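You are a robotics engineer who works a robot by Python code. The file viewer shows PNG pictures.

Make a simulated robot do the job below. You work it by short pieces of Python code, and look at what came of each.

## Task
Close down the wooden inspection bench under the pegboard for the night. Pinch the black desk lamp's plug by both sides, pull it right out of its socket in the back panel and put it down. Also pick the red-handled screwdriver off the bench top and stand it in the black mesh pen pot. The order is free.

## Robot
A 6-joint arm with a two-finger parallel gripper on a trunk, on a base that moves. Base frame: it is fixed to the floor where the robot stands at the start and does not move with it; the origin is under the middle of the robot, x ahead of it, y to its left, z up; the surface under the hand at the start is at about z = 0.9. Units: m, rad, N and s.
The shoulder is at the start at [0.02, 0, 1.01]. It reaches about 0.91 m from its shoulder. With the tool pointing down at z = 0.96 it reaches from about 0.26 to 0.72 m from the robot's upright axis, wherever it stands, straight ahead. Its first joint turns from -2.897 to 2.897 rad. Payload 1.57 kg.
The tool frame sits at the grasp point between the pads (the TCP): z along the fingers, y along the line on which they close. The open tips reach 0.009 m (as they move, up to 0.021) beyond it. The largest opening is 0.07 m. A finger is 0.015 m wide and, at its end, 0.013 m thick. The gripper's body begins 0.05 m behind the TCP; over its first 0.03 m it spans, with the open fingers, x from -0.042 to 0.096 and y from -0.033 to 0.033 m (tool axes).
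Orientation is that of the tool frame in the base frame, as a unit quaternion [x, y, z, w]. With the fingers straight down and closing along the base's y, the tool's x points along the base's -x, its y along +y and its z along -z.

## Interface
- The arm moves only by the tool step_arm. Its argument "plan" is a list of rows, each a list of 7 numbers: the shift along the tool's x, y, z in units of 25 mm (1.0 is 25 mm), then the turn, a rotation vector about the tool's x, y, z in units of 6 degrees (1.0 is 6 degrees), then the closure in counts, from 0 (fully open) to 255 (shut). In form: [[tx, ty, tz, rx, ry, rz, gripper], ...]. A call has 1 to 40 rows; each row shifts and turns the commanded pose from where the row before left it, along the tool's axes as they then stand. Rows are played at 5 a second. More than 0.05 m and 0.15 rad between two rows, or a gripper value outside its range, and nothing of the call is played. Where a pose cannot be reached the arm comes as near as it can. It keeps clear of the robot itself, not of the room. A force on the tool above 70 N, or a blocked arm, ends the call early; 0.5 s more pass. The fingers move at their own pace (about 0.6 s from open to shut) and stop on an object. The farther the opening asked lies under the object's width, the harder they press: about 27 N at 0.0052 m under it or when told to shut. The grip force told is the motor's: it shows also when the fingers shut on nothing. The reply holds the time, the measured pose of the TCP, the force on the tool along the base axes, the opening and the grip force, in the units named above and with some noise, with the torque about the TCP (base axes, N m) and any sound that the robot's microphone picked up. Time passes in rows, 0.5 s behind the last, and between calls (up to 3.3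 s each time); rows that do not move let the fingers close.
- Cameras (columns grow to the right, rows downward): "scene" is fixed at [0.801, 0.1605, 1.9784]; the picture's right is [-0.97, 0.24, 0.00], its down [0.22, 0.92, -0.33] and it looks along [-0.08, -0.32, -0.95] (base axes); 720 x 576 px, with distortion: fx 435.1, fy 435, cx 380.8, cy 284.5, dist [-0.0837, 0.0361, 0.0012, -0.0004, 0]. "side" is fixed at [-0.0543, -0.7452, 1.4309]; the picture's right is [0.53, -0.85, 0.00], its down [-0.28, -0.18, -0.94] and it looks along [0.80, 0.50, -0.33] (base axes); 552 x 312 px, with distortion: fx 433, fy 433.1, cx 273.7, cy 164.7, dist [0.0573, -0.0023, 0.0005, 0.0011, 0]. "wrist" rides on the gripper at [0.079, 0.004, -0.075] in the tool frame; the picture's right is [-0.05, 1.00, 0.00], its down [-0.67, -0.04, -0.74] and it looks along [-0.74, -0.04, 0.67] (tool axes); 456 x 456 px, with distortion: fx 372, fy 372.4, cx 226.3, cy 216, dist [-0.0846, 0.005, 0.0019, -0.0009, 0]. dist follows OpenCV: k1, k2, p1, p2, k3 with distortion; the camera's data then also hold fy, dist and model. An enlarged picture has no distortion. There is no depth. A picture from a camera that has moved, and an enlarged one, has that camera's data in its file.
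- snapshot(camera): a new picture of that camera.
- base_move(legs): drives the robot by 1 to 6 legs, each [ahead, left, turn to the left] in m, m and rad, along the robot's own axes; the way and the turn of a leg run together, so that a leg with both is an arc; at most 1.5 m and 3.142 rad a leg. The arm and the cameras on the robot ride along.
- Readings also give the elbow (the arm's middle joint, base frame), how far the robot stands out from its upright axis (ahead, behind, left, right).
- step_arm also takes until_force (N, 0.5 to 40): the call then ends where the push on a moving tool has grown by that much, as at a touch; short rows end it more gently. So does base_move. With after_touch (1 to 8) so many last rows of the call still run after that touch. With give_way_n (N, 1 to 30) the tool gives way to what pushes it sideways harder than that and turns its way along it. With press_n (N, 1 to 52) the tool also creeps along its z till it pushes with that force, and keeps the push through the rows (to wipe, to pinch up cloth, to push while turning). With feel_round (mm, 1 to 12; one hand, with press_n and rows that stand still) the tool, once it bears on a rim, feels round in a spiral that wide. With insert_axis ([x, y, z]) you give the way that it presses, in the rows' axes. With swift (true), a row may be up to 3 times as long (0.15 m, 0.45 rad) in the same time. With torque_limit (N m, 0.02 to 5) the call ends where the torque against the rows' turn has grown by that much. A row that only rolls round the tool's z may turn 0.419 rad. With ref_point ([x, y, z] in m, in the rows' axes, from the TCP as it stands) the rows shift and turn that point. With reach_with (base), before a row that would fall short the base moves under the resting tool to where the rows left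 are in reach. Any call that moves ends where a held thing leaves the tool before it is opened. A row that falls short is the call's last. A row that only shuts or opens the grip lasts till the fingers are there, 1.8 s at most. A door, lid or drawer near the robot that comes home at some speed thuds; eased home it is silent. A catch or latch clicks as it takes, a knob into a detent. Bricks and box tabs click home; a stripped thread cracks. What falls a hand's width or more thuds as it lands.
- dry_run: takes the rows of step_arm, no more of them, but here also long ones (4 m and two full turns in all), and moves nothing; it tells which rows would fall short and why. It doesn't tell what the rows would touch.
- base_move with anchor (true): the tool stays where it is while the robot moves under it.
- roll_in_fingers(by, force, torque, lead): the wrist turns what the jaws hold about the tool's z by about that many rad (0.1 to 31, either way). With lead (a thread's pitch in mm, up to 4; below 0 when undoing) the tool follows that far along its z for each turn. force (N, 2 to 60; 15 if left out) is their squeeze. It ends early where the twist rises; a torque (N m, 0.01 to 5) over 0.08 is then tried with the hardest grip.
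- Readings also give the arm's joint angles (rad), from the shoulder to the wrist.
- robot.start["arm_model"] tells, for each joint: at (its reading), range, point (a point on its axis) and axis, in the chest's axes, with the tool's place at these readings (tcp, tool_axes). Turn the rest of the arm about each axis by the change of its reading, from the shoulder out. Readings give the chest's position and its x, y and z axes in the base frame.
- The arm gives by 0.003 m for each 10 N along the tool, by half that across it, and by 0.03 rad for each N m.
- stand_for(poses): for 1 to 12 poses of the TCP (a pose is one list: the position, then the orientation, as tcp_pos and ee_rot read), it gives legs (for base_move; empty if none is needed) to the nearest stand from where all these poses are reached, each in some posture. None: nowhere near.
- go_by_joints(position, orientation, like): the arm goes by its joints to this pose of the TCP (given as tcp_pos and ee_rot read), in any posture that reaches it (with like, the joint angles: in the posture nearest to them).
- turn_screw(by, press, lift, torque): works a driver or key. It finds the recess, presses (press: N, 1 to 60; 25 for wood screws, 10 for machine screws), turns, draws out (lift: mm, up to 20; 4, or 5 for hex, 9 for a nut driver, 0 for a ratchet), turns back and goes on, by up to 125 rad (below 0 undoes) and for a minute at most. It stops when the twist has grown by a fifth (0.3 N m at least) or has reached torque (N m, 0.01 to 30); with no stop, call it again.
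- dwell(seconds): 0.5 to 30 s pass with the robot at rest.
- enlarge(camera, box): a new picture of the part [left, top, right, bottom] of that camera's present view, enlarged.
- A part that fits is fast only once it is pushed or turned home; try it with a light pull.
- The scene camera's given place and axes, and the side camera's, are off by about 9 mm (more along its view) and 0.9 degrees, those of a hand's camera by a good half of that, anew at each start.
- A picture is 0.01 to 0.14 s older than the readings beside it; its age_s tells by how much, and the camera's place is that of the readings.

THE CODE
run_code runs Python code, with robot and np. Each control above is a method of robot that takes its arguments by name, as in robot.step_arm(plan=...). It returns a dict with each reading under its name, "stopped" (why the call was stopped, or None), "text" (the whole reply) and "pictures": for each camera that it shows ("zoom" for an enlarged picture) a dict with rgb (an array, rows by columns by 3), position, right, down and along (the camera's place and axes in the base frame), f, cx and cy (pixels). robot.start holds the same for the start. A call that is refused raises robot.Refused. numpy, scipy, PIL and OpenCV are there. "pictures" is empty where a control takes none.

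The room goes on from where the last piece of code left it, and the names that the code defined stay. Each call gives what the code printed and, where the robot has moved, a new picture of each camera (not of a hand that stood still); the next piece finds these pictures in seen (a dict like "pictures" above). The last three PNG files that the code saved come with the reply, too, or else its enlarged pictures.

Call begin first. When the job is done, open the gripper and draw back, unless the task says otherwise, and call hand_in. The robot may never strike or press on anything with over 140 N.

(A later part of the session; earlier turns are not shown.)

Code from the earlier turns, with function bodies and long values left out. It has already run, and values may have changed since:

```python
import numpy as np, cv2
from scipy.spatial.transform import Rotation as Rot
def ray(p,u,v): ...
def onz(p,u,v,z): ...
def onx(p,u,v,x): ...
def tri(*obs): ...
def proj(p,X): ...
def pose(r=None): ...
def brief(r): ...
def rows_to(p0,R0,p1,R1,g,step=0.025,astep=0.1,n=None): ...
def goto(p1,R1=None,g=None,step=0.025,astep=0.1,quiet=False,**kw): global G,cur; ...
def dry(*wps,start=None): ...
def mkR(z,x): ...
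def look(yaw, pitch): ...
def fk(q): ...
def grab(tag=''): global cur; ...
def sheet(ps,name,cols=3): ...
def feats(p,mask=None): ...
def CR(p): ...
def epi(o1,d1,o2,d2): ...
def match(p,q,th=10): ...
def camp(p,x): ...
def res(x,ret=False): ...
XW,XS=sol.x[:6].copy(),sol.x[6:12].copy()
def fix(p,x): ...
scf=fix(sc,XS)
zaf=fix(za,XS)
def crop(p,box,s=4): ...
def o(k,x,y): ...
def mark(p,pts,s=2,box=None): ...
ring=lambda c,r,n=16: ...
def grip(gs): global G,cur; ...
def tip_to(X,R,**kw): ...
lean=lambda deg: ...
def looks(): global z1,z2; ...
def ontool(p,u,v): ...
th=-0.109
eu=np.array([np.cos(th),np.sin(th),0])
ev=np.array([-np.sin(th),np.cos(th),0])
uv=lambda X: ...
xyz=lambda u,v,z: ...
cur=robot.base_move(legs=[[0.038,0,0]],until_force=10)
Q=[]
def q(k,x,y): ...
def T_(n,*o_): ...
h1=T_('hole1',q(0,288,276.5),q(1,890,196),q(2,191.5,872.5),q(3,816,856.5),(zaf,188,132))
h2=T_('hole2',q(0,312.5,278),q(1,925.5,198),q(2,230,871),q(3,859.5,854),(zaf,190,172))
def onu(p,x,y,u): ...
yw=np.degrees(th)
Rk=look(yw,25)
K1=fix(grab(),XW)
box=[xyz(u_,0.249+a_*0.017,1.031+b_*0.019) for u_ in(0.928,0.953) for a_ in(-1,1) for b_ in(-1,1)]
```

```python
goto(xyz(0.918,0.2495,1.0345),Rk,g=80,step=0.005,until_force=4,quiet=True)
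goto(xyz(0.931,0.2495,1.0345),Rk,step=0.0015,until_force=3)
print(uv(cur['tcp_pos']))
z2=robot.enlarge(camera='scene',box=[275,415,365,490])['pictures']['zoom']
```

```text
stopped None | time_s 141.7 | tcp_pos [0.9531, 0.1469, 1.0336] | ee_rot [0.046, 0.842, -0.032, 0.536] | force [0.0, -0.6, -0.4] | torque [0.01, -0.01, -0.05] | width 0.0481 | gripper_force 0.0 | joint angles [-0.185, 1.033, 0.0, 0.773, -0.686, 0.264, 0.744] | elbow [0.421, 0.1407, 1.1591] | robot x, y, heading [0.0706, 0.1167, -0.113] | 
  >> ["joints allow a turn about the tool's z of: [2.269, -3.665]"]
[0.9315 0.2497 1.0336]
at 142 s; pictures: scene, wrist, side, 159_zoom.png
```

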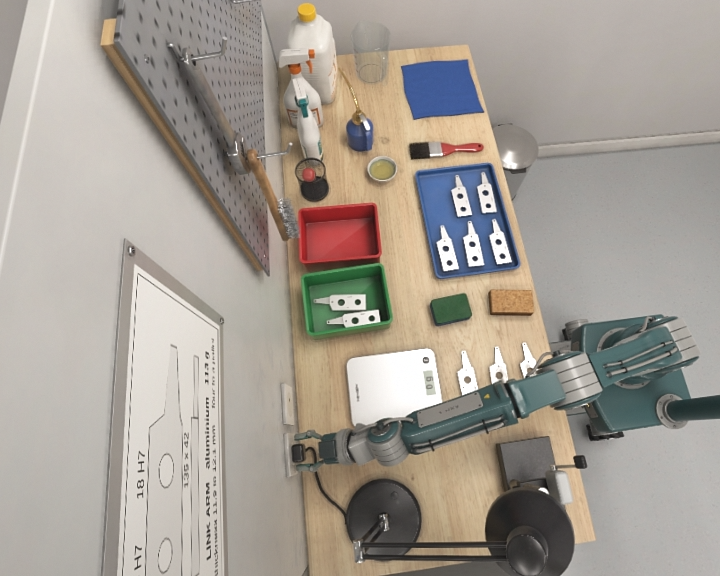

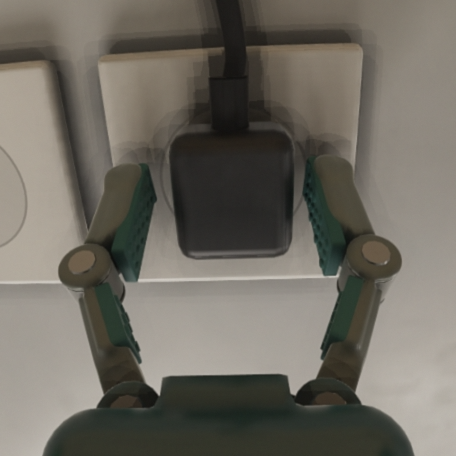

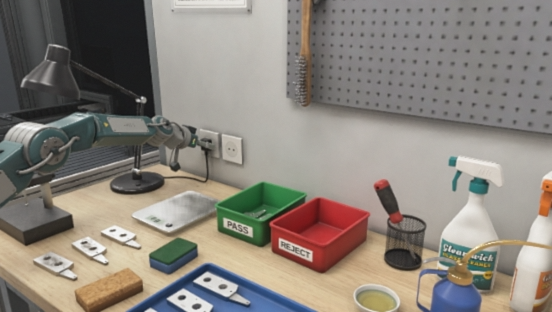

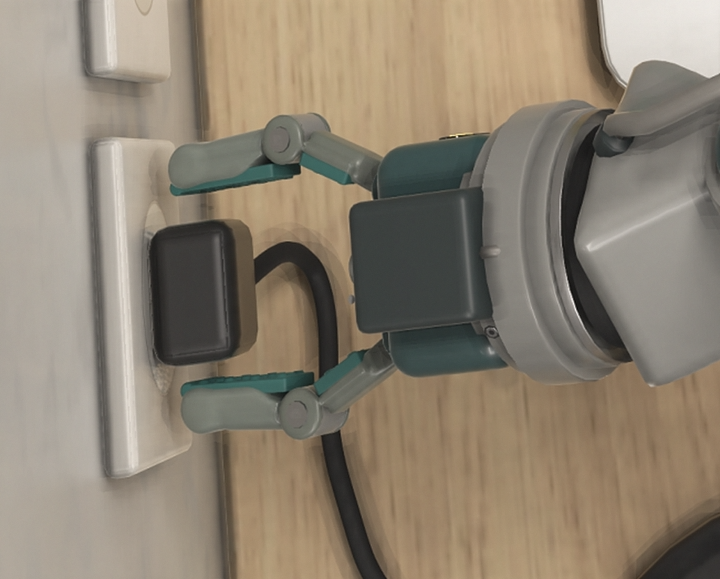

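```python
grip([105,120,135,150,170,255,255,255])
pk,Rk0=pose()
z2=robot.enlarge(camera='scene',box=[275,415,365,490])['pictures']['zoom']
```

```text
stopped None | time_s 144.2 | tcp_pos [0.9524, 0.1485, 1.034] | ee_rot [0.043, 0.843, -0.03, 0.535] | force [-1.3, 2.9, 0.7] | torque [0.03, -0.02, -0.07] | width 0.036 | gripper_force 26.0 | joint angles [-0.187, 1.033, 0.0, 0.768, -0.656, 0.269, 0.714] | elbow [0.421, 0.1407, 1.1591] | robot x, y, heading [0.0706, 0.1167, -0.113] | 
  >> ['mean force: [-0.55, 1.88, -0.02]', "joints allow a turn about the tool's z of: [2.269, -3.665]"]
at 144 s; pictures: scene, wrist, side, 162_zoom.png
```

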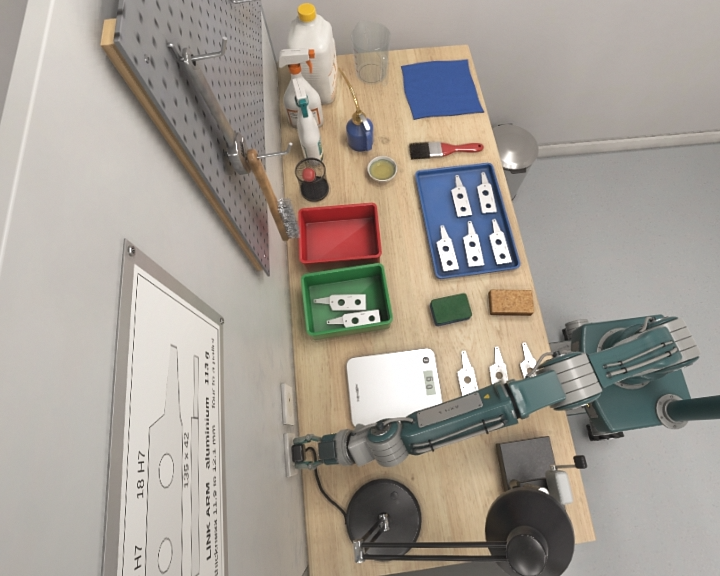

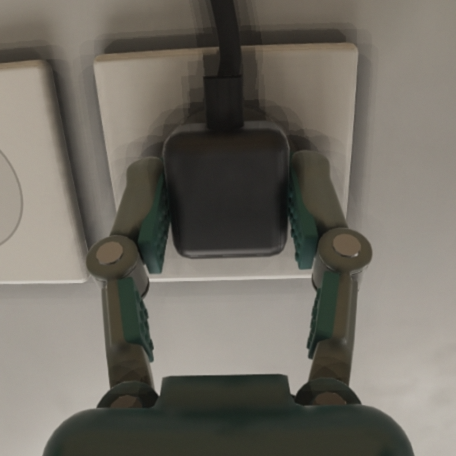

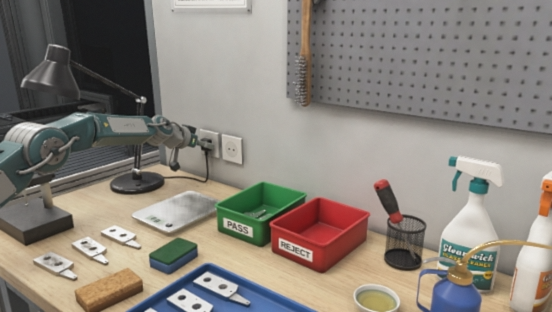

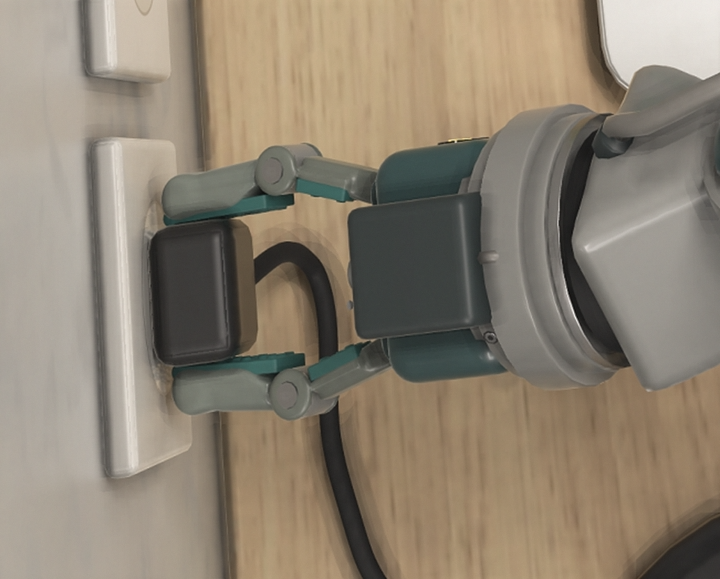

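```python
goto(pk-eu*0.014,Rk0,step=0.0015,until_force=38)
print(uv(cur['tcp_pos']))
z2=robot.enlarge(camera='scene',box=[275,415,365,490])['pictures']['zoom']
```

```text
stopped None | time_s 146.6 | tcp_pos [0.9387, 0.1493, 1.0344] | ee_rot [0.044, 0.842, -0.03, 0.537] | force [1.9, 3.4, -0.2] | torque [0.06, -0.06, 0.12] | width 0.036 | gripper_force 25.9 | joint angles [-0.188, 0.969, 0.0, 0.895, -0.852, 0.222, 0.915] | elbow [0.4108, 0.1394, 1.1846] | robot x, y, heading [0.0705, 0.1168, -0.113] | 
  >> ["joints allow a turn about the tool's z of: [2.094, -3.84]", 'heard: pop']
[0.9169 0.2505 1.0344]
at 147 s; pictures: scene, wrist, side, 165_zoom.png
```

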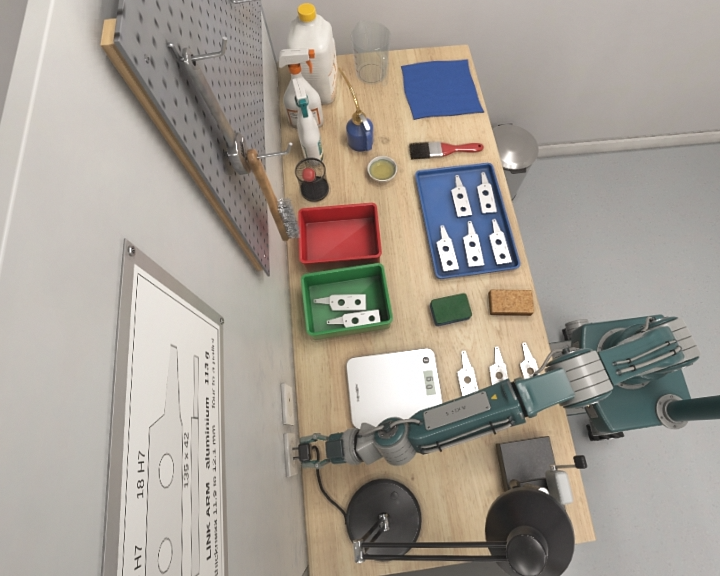

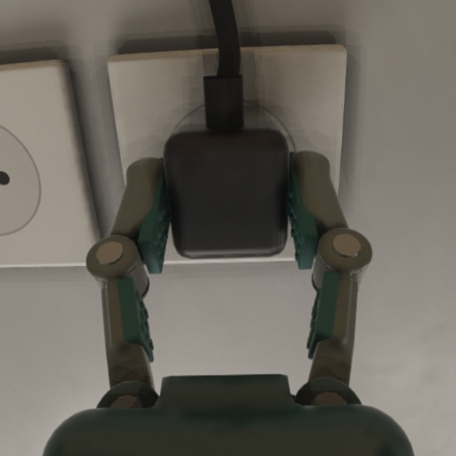

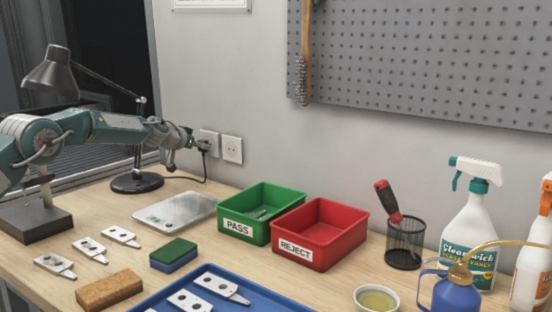

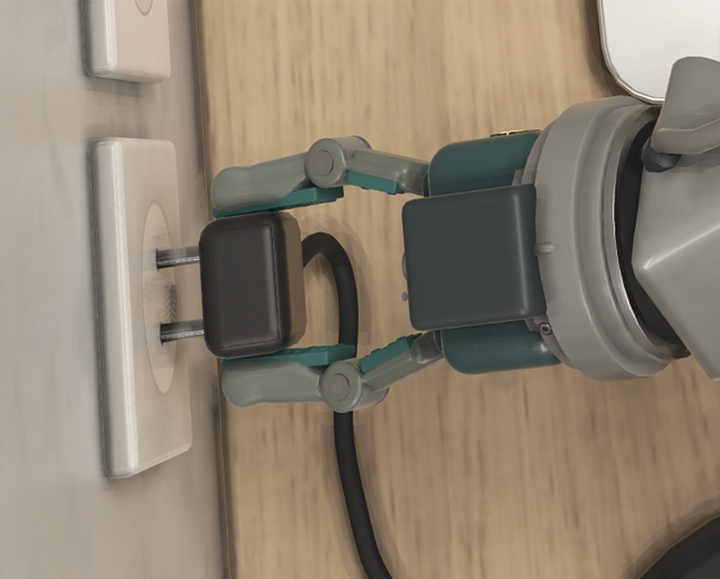

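```python
goto(pk-eu*0.042+ev*0.0005,Rk0,step=0.003,until_force=20)
print(uv(cur['tcp_pos']))
z2=robot.enlarge(camera='scene',box=[270,400,420,530])['pictures']['zoom']
z3=robot.enlarge(camera='side',box=[110,110,270,220])['pictures']['zoom']
```

```text
stopped None | time_s 149.0 | tcp_pos [0.9106, 0.1523, 1.0346] | ee_rot [0.046, 0.842, -0.032, 0.536] | force [0.1, 0.2, 0.1] | torque [0.01, -0.01, -0.03] | width 0.036 | gripper_force 26.4 | joint angles [-0.199, 0.867, 0.0, 1.084, -1.241, 0.192, 1.318] | elbow [0.3928, 0.1409, 1.2146] | robot x, y, heading [0.0706, 0.1168, -0.113] | 
  >> ["joints allow a turn about the tool's z of: [1.745, -4.363]"]
[0.8886 0.2505 1.0346]
at 149 s; pictures: scene, wrist, side, 168_zoom.png, 169_zoom.png
```

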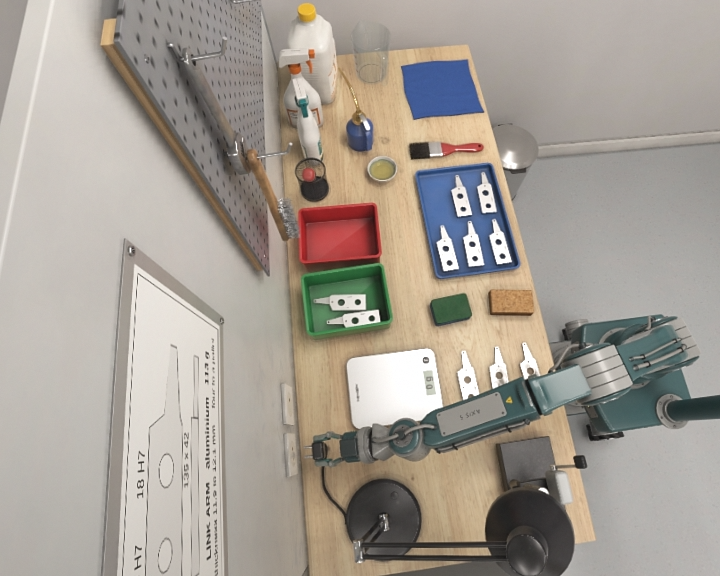

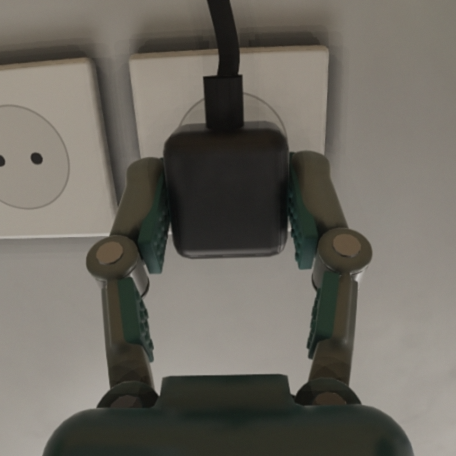

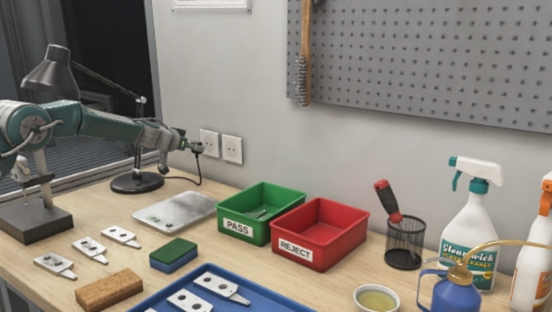

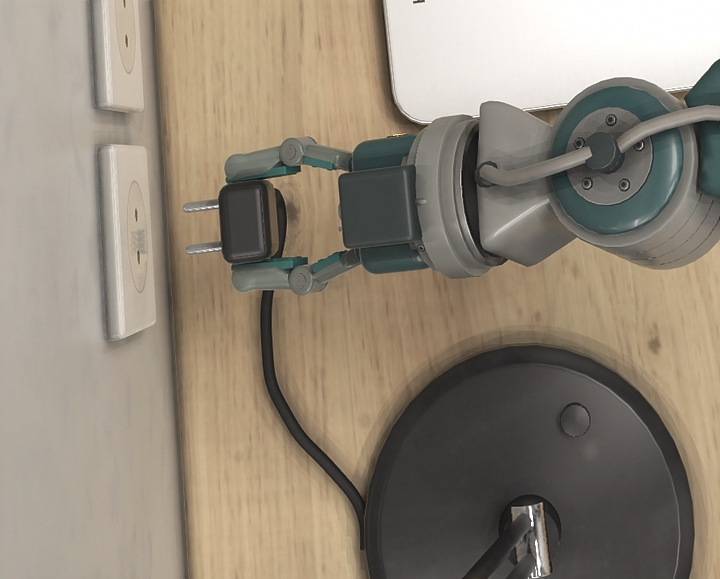

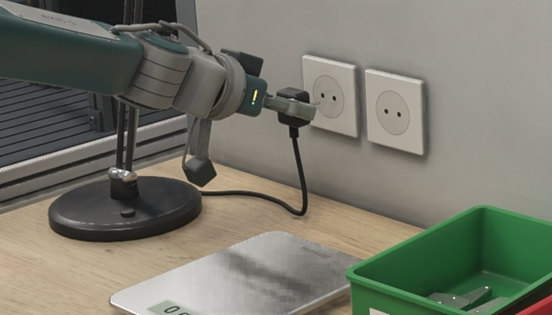

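```python
Rd=look(yw,70)
r=dry((xyz(0.845,0.256,1.01),look(yw,55)),(xyz(0.828,0.262,0.968),Rd),(xyz(0.828,0.262,0.928),Rd))
goto(xyz(0.845,0.256,1.01),look(yw,55),step=0.006,astep=0.04,until_force=5,quiet=True)
if not cur['stopped']: goto(xyz(0.828,0.262,0.968),Rd,step=0.005,astep=0.04,until_force=4)
print(uv(cur['tcp_pos']))
z2=robot.enlarge(camera='scene',box=[270,400,420,530])['pictures']['zoom']
z3=robot.enlarge(camera='side',box=[110,130,250,225])['pictures']['zoom']
```

```text
6 rows: every row is in reach
stopped None | time_s 154.7 | tcp_pos [0.8527, 0.1696, 0.9684] | ee_rot [0.053, 0.983, -0.011, 0.174] | force [0.4, -0.5, 1.1] | torque [-0.01, -0.03, 0.0] | width 0.036 | gripper_force 25.9 | joint angles [-0.202, 1.07, 0.0, 0.606, -0.075, 1.122, 0.218] | elbow [0.4258, 0.1435, 1.1515] | robot x, y, heading [0.0706, 0.1167, -0.113] | 
  >> ["joints allow a turn about the tool's z of: [2.793, -3.142]"]
[0.8292 0.2614 0.9684]
at 155 s; pictures: scene, wrist, side, 174_zoom.png, 175_zoom.png
```

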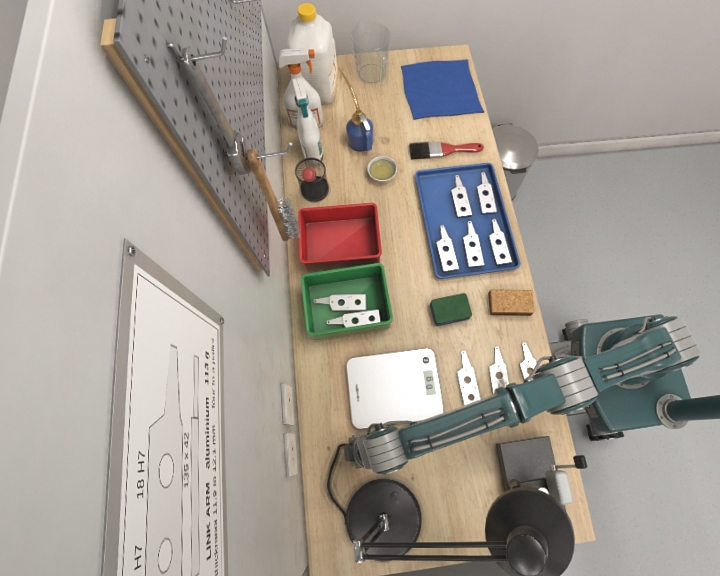

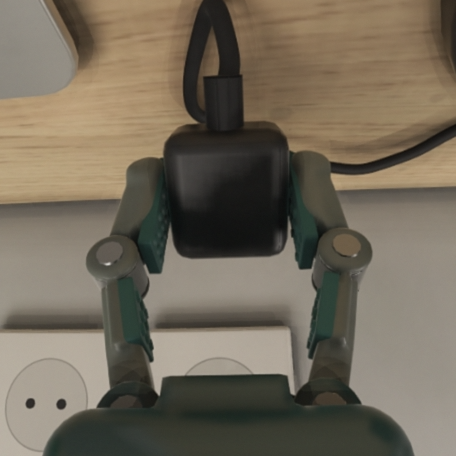

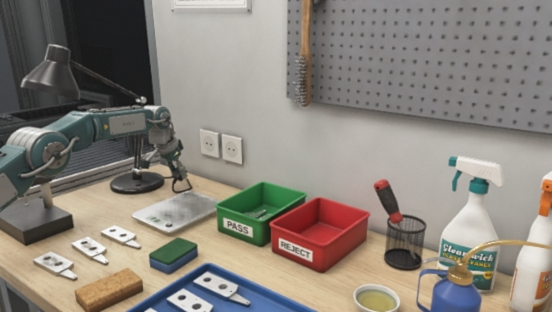

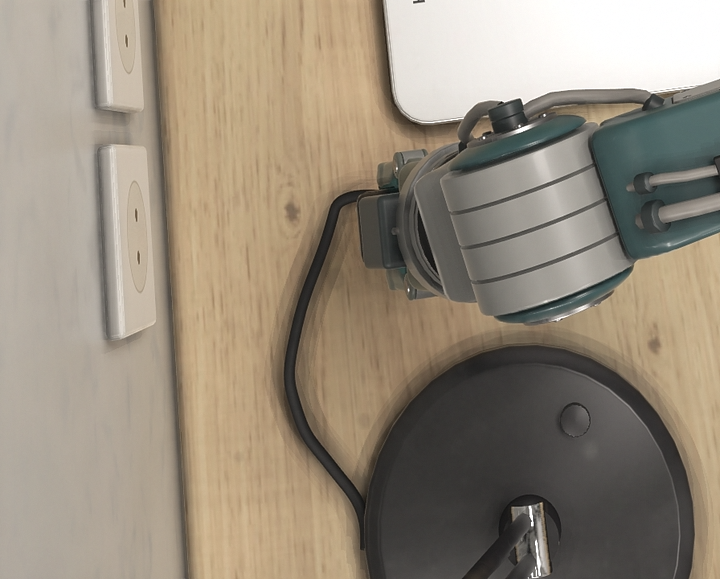

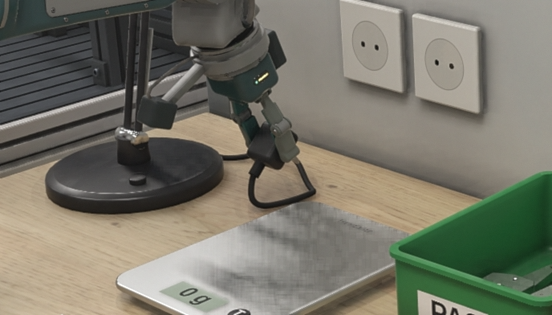

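```python
goto(xyz(0.828,0.274,0.948),Rd,step=0.003,until_force=3,quiet=True)
print(robot.dwell(seconds=0.8)['force'])
if not cur['stopped']: goto(xyz(0.828,0.274,0.932),Rd,step=0.001,until_force=2.5)
print(uv(cur['tcp_pos']),robot.dwell(seconds=0.8)['force'])
z3=robot.enlarge(camera='side',box=[135,155,225,210])['pictures']['zoom']
```

```text
stopped stopped in row 4: the force on the tool changed by as much as was asked; the commanded pose now lies on the row's line, as far along as the tool got | time_s 156.0 | tcp_pos [0.8525, 0.1738, 0.9656] | ee_rot [0.054, 0.984, -0.011, 0.172] | force [0.6, -0.6, 2.1] | torque [-0.02, -0.07, 0.04] | width 0.036 | gripper_force 26.4 | joint angles [-0.206, 1.073, 0.0, 0.611, -0.077, 1.117, 0.223] | elbow [0.425, 0.1474, 1.1512] | robot x, y, heading [0.0706, 0.1167, -0.113] | 
  >> ["joints allow a turn about the tool's z of: [2.793, -3.142]", "stopped in row 4: the force on the tool changed by as much as was asked; the commanded pose now lies on the row's line, as far along as the tool got"]
[0.9, -1.1, 1.4]
[0.8285 0.2655 0.9656] [1.4, -0.9, 1.8]
at 158 s; pictures: scene, wrist, side, 180_zoom.png
```

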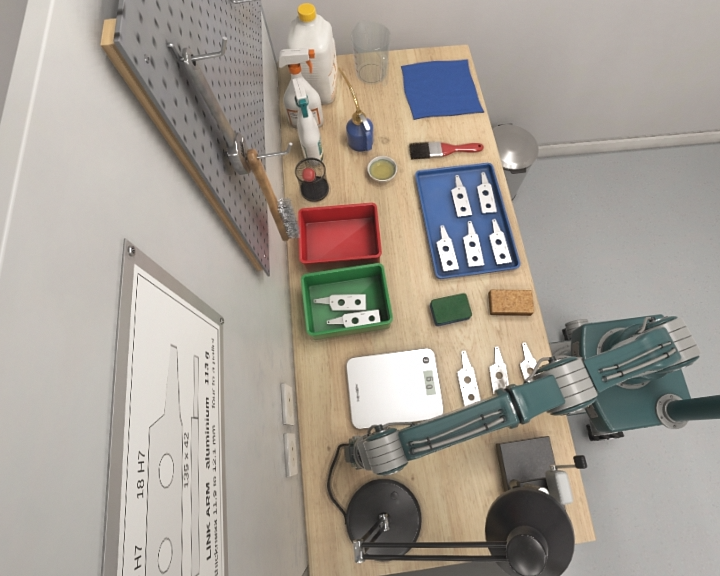

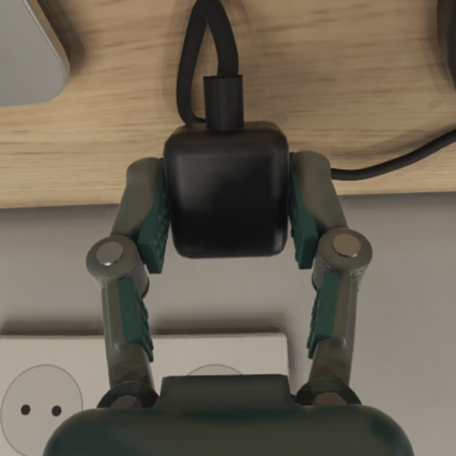

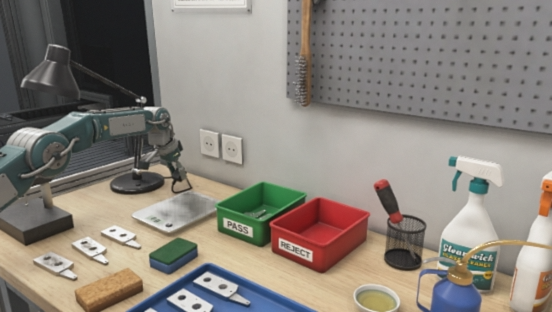

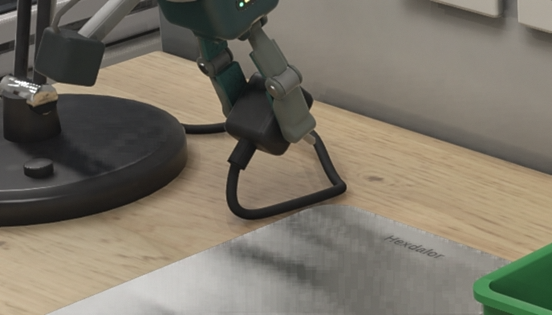

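```python
goto(xyz(0.824,0.260,0.975),Rd,step=0.003,until_force=4,quiet=True)
goto(xyz(0.800,0.252,0.974),Rd,step=0.004,until_force=4,quiet=True)
print(uv(cur['tcp_pos']),robot.dwell(seconds=0.8)['force'])
z3=robot.enlarge(camera='side',box=[135,155,225,210])['pictures']['zoom']
for w in [(0.804,0.256,0.967),(0.812,0.268,0.961),(0.818,0.279,0.951)]:
    goto(xyz(*w),Rd,step=0.0025,until_force=4,quiet=True)
    print(uv(cur['tcp_pos']),robot.dwell(seconds=0.6)['force'])
    if cur['stopped']: break
z3=robot.enlarge(camera='side',box=[135,155,225,210])['pictures']['zoom']
```

```text
[0.8025 0.2532 0.9741] [0.5, 0.5, 0.3]
[0.8037 0.2569 0.9674] [0.2, 0.1, 0.2]
[0.8088 0.2662 0.9597] [-0.3, 0.2, 2.7]
[0.8195 0.2788 0.9529] [-1.5, 0.1, 3.5]
at 168 s; pictures: scene, wrist, side, 185_zoom.png, 192_zoom.png
```

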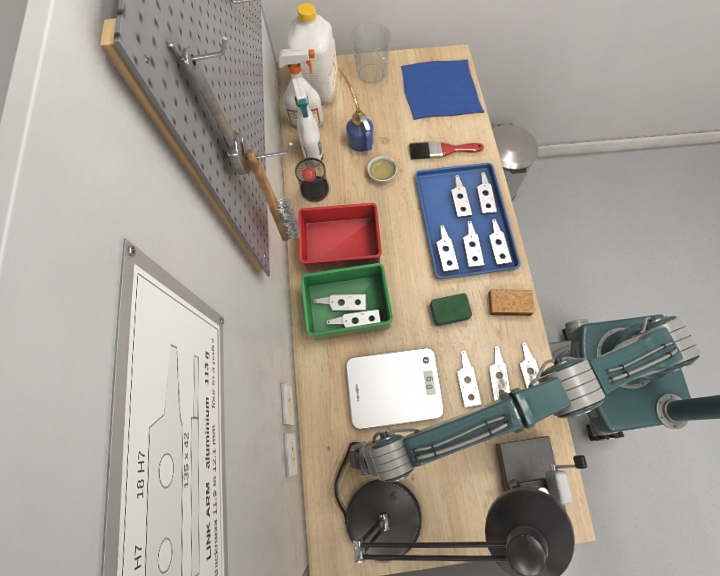

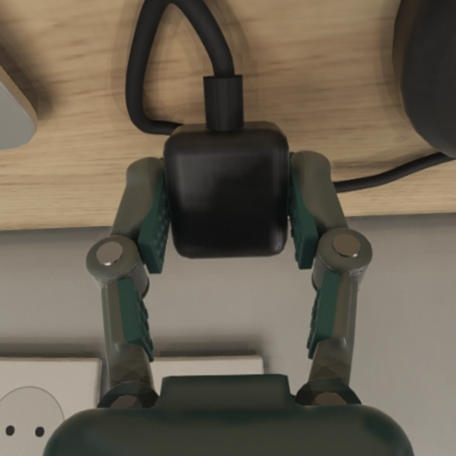

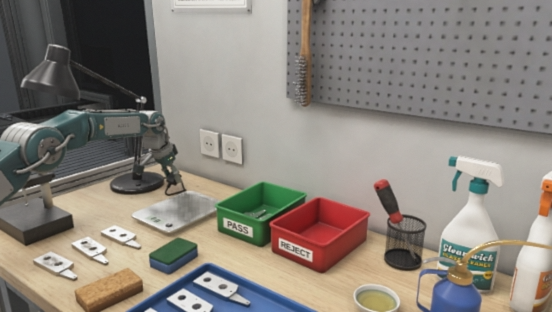

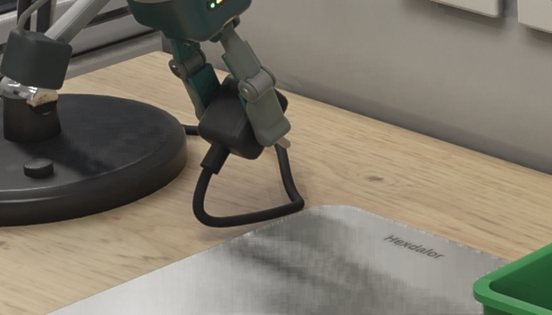

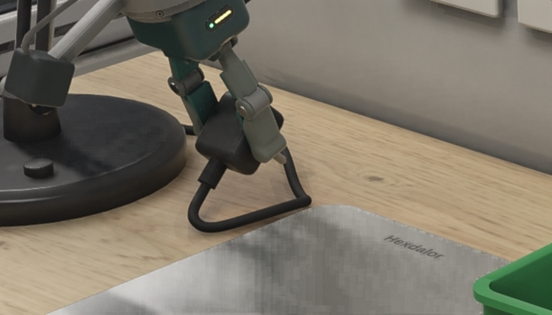

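```python
for w in [(0.823,0.284,0.946),(0.825,0.285,0.940),(0.825,0.285,0.935)]:
    goto(xyz(*w),Rd,step=0.0012,until_force=4,quiet=True)
    f_=robot.dwell(seconds=0.6)['force'];print(uv(cur['tcp_pos']),f_)
    if cur['stopped'] or f_[2]>7: break
z3=robot.enlarge(camera='side',box=[135,155,225,210])['pictures']['zoom']
```

```text
[0.8223 0.2845 0.9455] [-1.9, -0.3, 4.2]
[0.8247 0.2839 0.9418] [-1.9, 0.1, 5.3]
[0.8257 0.2861 0.9353] [-1.4, -0.5, 5.5]
at 175 s; pictures: scene, wrist, side, 200_zoom.png
```

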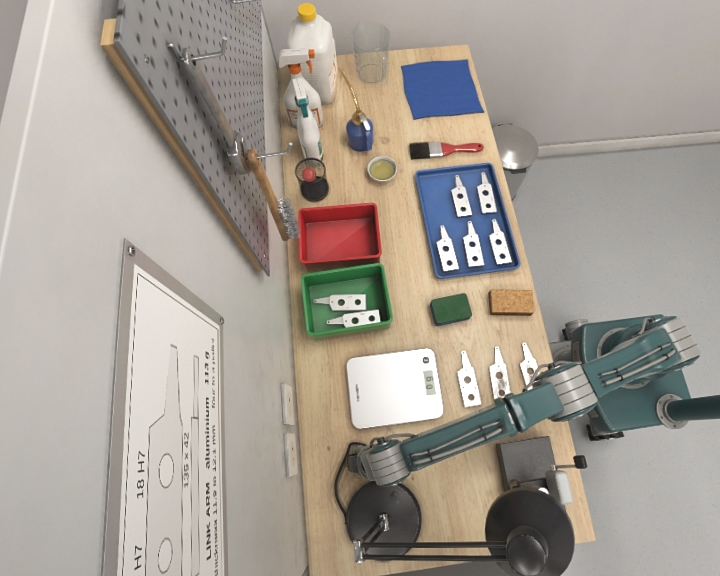

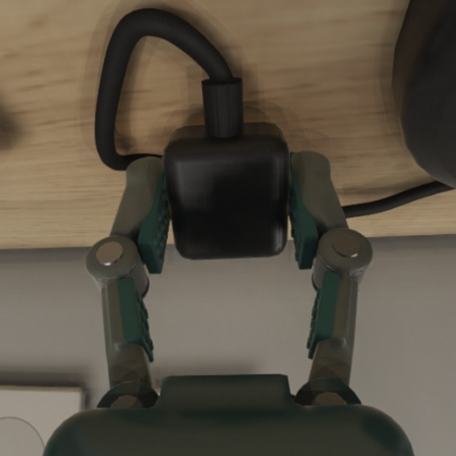

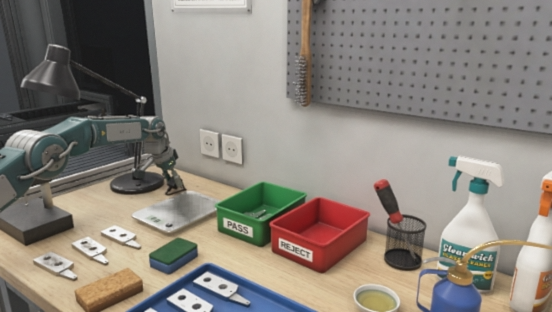

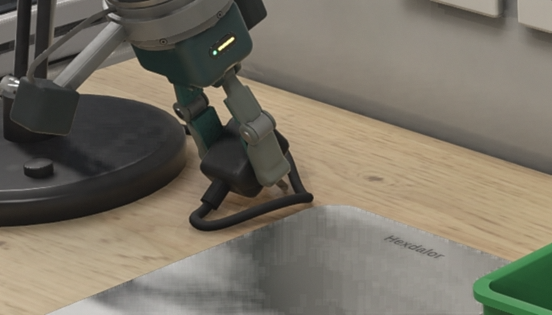

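```python
Fs=[];Ts=[]
for i in range(4):
    r=robot.dwell(seconds=0.6);Fs.append(r['force']);Ts.append(r['torque'])
print(np.array(Fs),np.array(Ts));F_=uv(np.mean(Fs,0));T2=uv(np.mean(Ts,0));print(F_,T2,'line of force passes',np.cross(F_,T2)/(F_@F_))
z3=robot.enlarge(camera='side',box=[150,165,205,205])['pictures']['zoom']
z2=robot.enlarge(camera='scene',box=[320,420,400,510])['pictures']['zoom']
```

```text
[[-1.1 -0.4  5.6]
 [-2.8 -1.   6.8]
 [-1.6 -1.9  6.5]
 [-1.5 -0.8  5.2]] [[-0.1   0.24  0.06]
 [-0.06  0.26  0.05]
 [-0.09  0.25  0.03]
 [-0.12  0.16  0.01]]
[-1.6281 -1.2093  6.025 ] [-0.1167  0.2161  0.0375] line of force passes [-0.0333 -0.0159 -0.0122]
at 178 s; pictures: scene, wrist, side, 206_zoom.png, 207_zoom.png
```

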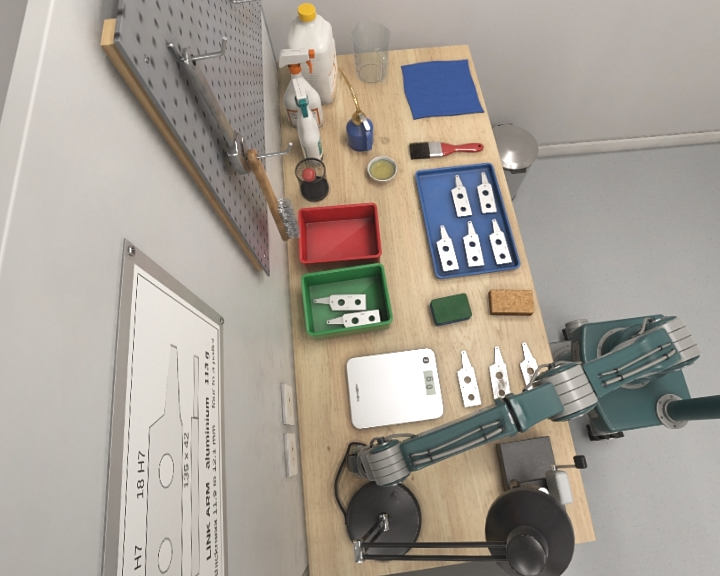

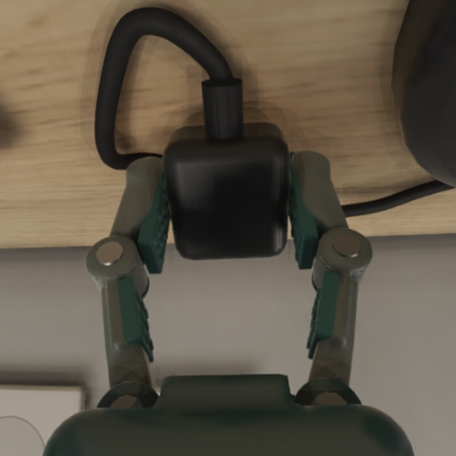

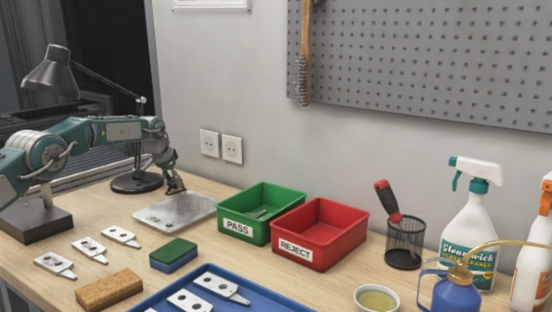

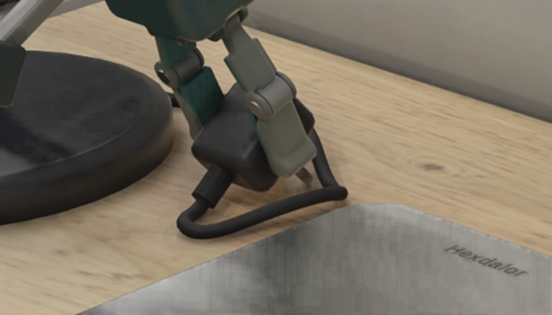

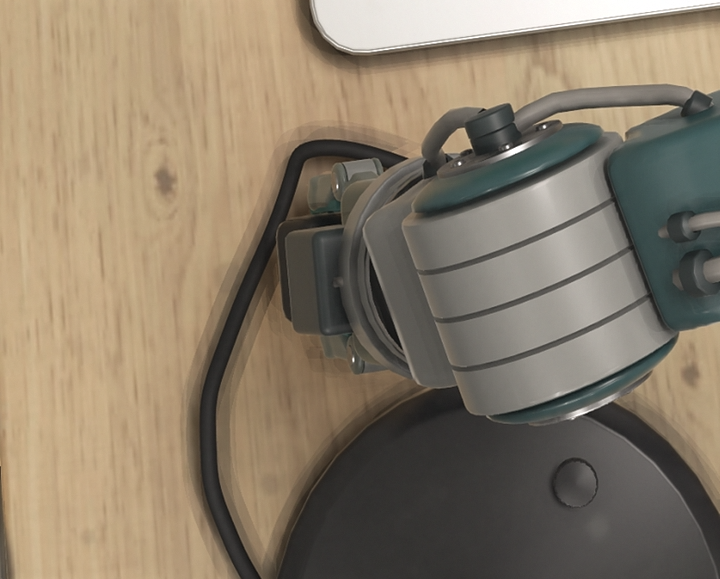

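```python
Re=look(yw+5,83)
r=dry((xyz(0.812,0.270,0.962),Rd),(xyz(0.797,0.272,0.962),Re),(xyz(0.797,0.272,0.925),Re))
goto(xyz(0.820,0.279,0.950),Rd,step=0.003,quiet=True)
goto(xyz(0.810,0.270,0.965),Rd,step=0.003,quiet=True)
print(uv(cur['tcp_pos']),robot.dwell(seconds=0.6)['force'])
goto(xyz(0.796,0.272,0.958),Re,step=0.003,astep=0.025,until_force=3)
print(uv(cur['tcp_pos']),robot.dwell(seconds=1)['force'])
z3=robot.enlarge(camera='side',box=[135,160,215,215])['pictures']['zoom']
z2=robot.enlarge(camera='scene',box=[320,420,400,520])['pictures']['zoom']
```

```text
4 rows: every row is in reach
[0.8104 0.2686 0.9634] [1.0, 0.3, 0.6]
stopped None | time_s 185.0 | tcp_pos [0.822, 0.1845, 0.9591] | ee_rot [0.014, 0.998, -0.001, 0.059] | force [1.3, 0.5, 0.2] | torque [0.0, -0.04, 0.01] | width 0.036 | gripper_force 25.8 | joint angles [-0.209, 1.18, 0.0, 0.393, -0.012, 1.45, 0.124] | elbow [0.4398, 0.147, 1.1135] | robot x, y, heading [0.0706, 0.1167, -0.113] | 
  >> ["joints allow a turn about the tool's z of: [2.793, -3.142]"]
[0.7971 0.2728 0.9591] [1.4, -0.1, -0.4]
at 186 s; pictures: scene, wrist, side, 215_zoom.png, 216_zoom.png
```

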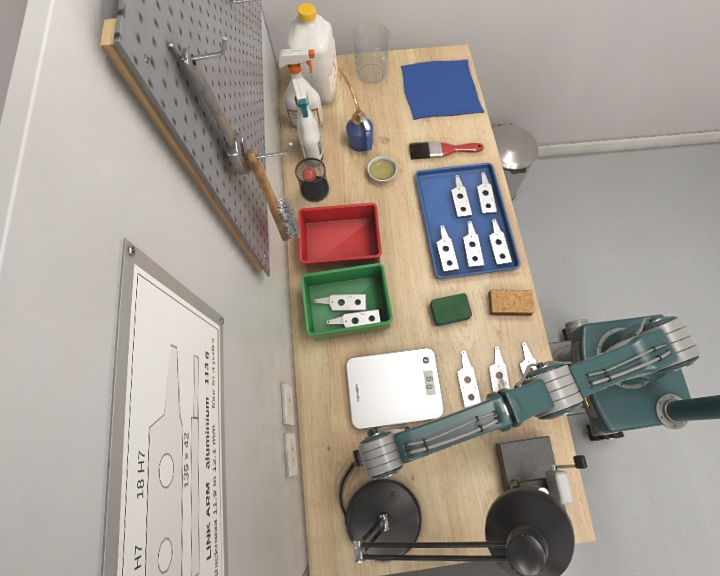

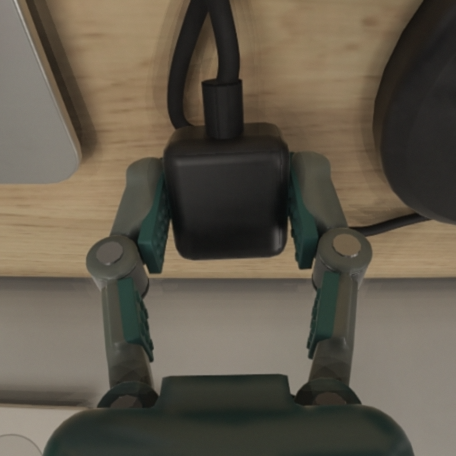

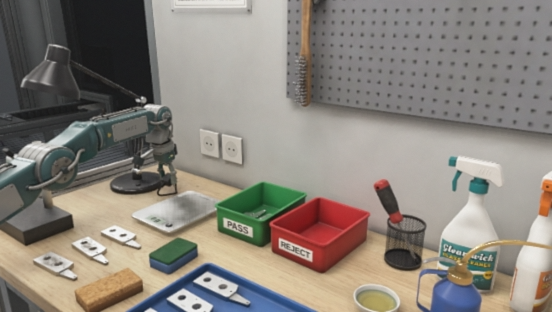

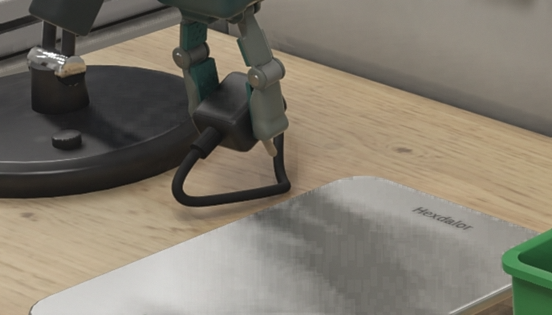

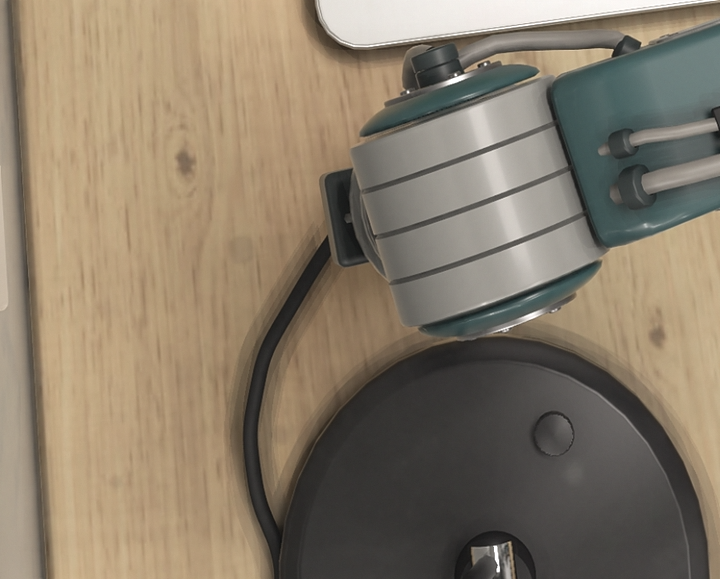

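```python
def ft(n=2):
    rs=[robot.dwell(seconds=0.6) for i in range(n)]
    return uv(np.mean([r['force'] for r in rs],0)),uv(np.mean([r['torque'] for r in rs],0))
for w in [(0.798,0.273,0.948),(0.799,0.275,0.941),(0.799,0.276,0.936),(0.799,0.276,0.932)]:
    goto(xyz(*w),Re,step=0.0012,until_force=3.5,quiet=True)
    F_,T2=ft();print(uv(cur['tcp_pos']),F_,T2,cur['joint angles'][3])
    if cur['stopped'] or F_[2]>5: break
z3=robot.enlarge(camera='side',box=[140,165,200,210])['pictures']['zoom']
```

```text
[0.7976 0.2714 0.948 ] [0.3665 1.2473 2.7   ] [ 0.0321  0.0739 -0.02  ] 0.403
[0.7962 0.2746 0.943 ] [1.3878 1.1075 5.4   ] [-0.0091  0.175  -0.02  ] 0.429
at 193 s; pictures: scene, wrist, side, 224_zoom.png
```

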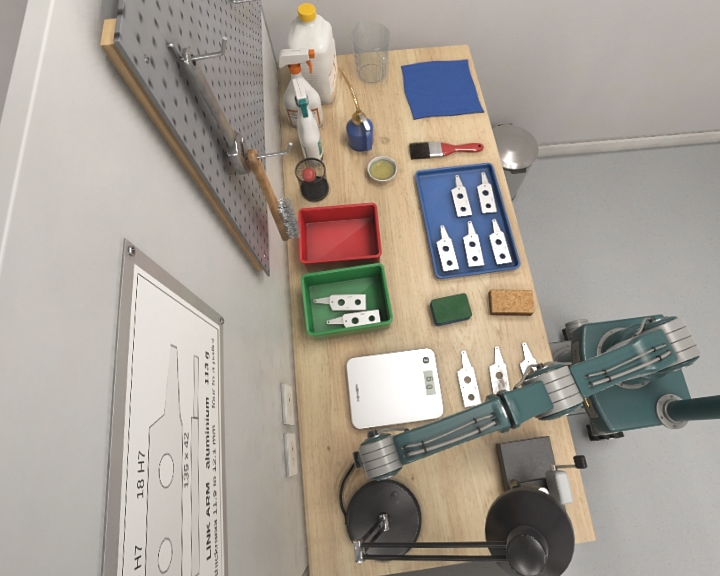

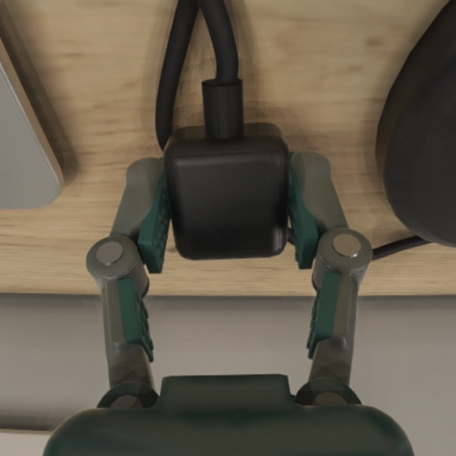

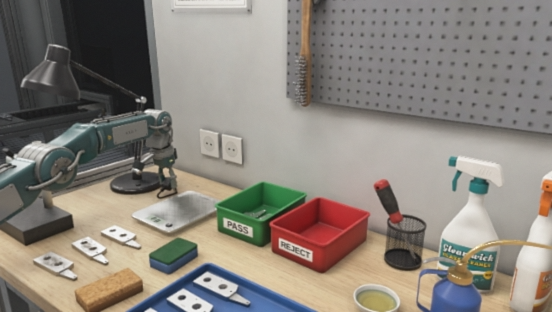

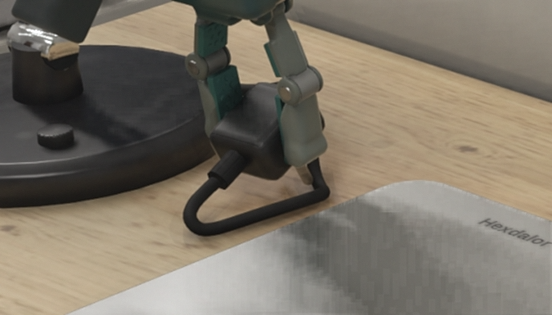

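```python
def plugR(rho,phi,yaw):
    M=Rot.from_rotvec([0,0,th+np.radians(yaw)])*Rot.from_rotvec([0,np.radians(phi),0])*Rot.from_rotvec([np.radians(rho),0,0])
    a_=M.apply([1,0,0]);d_=M.apply([0,0,-1]);s=np.radians(19)
    return mkR(a_*np.cos(s)+d_*np.sin(s),d_*np.cos(s)-a_*np.sin(s)),a_,d_
Rf,a_,d_=plugR(65,50,-20)
Pf=xyz(0.888,0.165,0.945)
print('a',uv(a_),'d',uv(d_),'y',uv(Rf.apply([0,1,0])))
yy=Rf.apply([0,1,0]);cen=Pf+Rf.apply([0,0,0.0105])
for n,X in dict(pin1=cen+a_*0.0315+yy*0.0095,pin2=cen+a_*0.0315-yy*0.0095,edge=cen+a_*0.0125-yy*0.018+d_*0.019,relief=cen+d_*0.034,foot=cen+d_*0.07,
   tipA=Pf+Rf.apply([0.0075,-0.036,0.019]),tipB=Pf+Rf.apply([0.0075,0.036,0.019]),knA=Pf+Rf.apply([0.009,-0.046,-0.022]),knB=Pf+Rf.apply([-0.009,0.046,-0.022]),
   cam=Pf+Rf.apply([0.096,0,-0.06]),body=Pf+Rf.apply([-0.042,0.033,-0.05]),wrist=Pf+Rf.apply([0,0,-0.191])).items(): print(n,uv(X))
WP=[(xyz(0.80,0.272,0.965),Re),(xyz(0.85,0.25,1.01),plugR(5,30,0)[0]),(xyz(0.878,0.215,1.01),plugR(30,25,-8)[0]),(xyz(0.886,0.18,0.985),plugR(55,40,-16)[0]),(xyz(0.888,0.167,0.962),Rf),(Pf-[0,0,0.008],Rf)]
dry(*WP)
```

```text
a [ 0.604  -0.2198 -0.766 ] d [ 0.0058  0.9624 -0.2717] y [0.7969 0.1597 0.5826]
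pin1 [0.9206 0.1607 0.9179]
pin2 [0.9055 0.1577 0.9068]
edge [0.8873 0.1788 0.9112]
relief [0.8942 0.1988 0.9272]
foot [0.8944 0.2335 0.9175]
tipA [0.8688 0.1686 0.9085]
tipB [0.9261 0.1801 0.9505]
knA [0.837  0.1642 0.936 ]
knB [0.9138 0.1612 0.9897]
cam [0.8353 0.2529 0.993 ]
body [0.8937 0.1238 1.0052]
wrist [0.7786 0.1449 1.1002]
14 rows: would fall short: row 1 (row 1: the arm is stretched; short by 0.006 m and 0.0 rad; another posture of the arm reaches the last pose; with reach_with the robot looks for a place from which the rows are in reach)
at 193 s; pictures: scene, wrist, side
```

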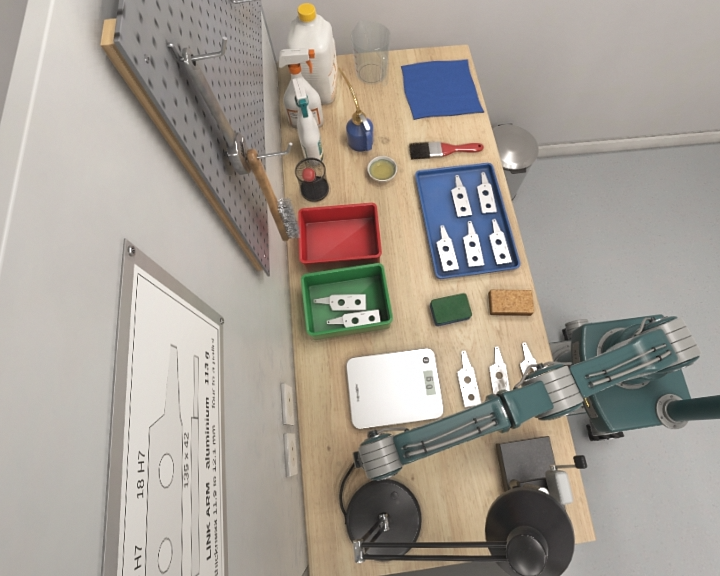

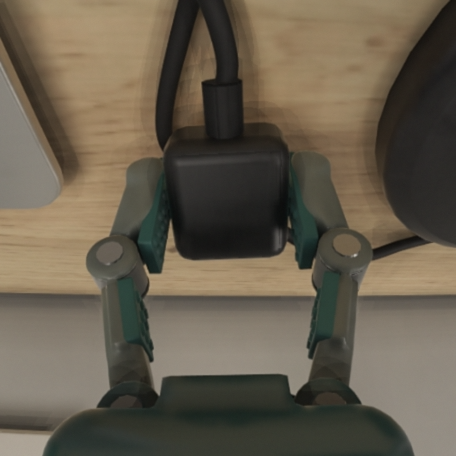

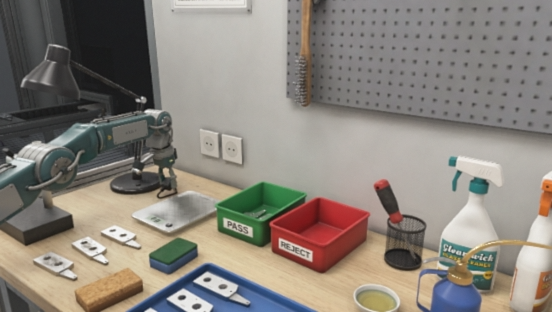

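```python
WP[0]=(xyz(0.800,0.270,0.966),look(yw+3,76))
r=dry(*WP)
if 'every row' in r['text']:
    for i,(p,R) in enumerate(WP[:5]):
        goto(p,R,step=0.005,astep=0.04,until_force=(None if i==0 else 5),quiet=True) if i else goto(p,R,step=0.004,astep=0.03,quiet=True)
        F_,T2=ft(1);print(uv(cur['tcp_pos']),F_,T2,cur['joint angles'],cur['width'])
        if cur['stopped']: break
z3=robot.enlarge(camera='side',box=[150,140,260,220])['pictures']['zoom']
z2=robot.enlarge(camera='scene',box=[275,380,400,530])['pictures']['zoom']
```

```text
13 rows: every row is in reach
[0.8022 0.2705 0.9631] [0.0668 0.3091 0.    ] [0.0067 0.0309 0.02  ] [-0.215, 1.025, 0.0, 0.693, -0.045, 1.176, 0.169] 0.036
[0.8515 0.2497 1.0104] [-0.0776 -0.2097  0.1   ] [-0.0176  0.0685  0.    ] [-0.187, 0.862, 0.0, 0.981, -0.157, 0.593, 0.353] 0.036
[0.8769 0.2167 1.0096] [-0.4629  0.5529  0.6   ] [0.0464 0.0353 0.02  ] [-0.124, 0.881, 0.0, 1.002, -0.068, 0.403, 0.735] 0.036
[0.8849 0.179  0.9846] [-1.1805  0.6756 -0.3   ] [0.062  0.0772 0.07  ] [-0.058, 0.981, 0.0, 0.834, 0.103, 0.6, 1.105] 0.036
[0.8881 0.1667 0.9632] [-0.8294 -0.6943  1.1   ] [0.0862 0.0396 0.08  ] [-0.035, 1.098, 0.0, 0.634, 0.126, 0.801, 1.347] 0.036
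at 210 s; pictures: scene, wrist, side, 239_zoom.png, 240_zoom.png
```

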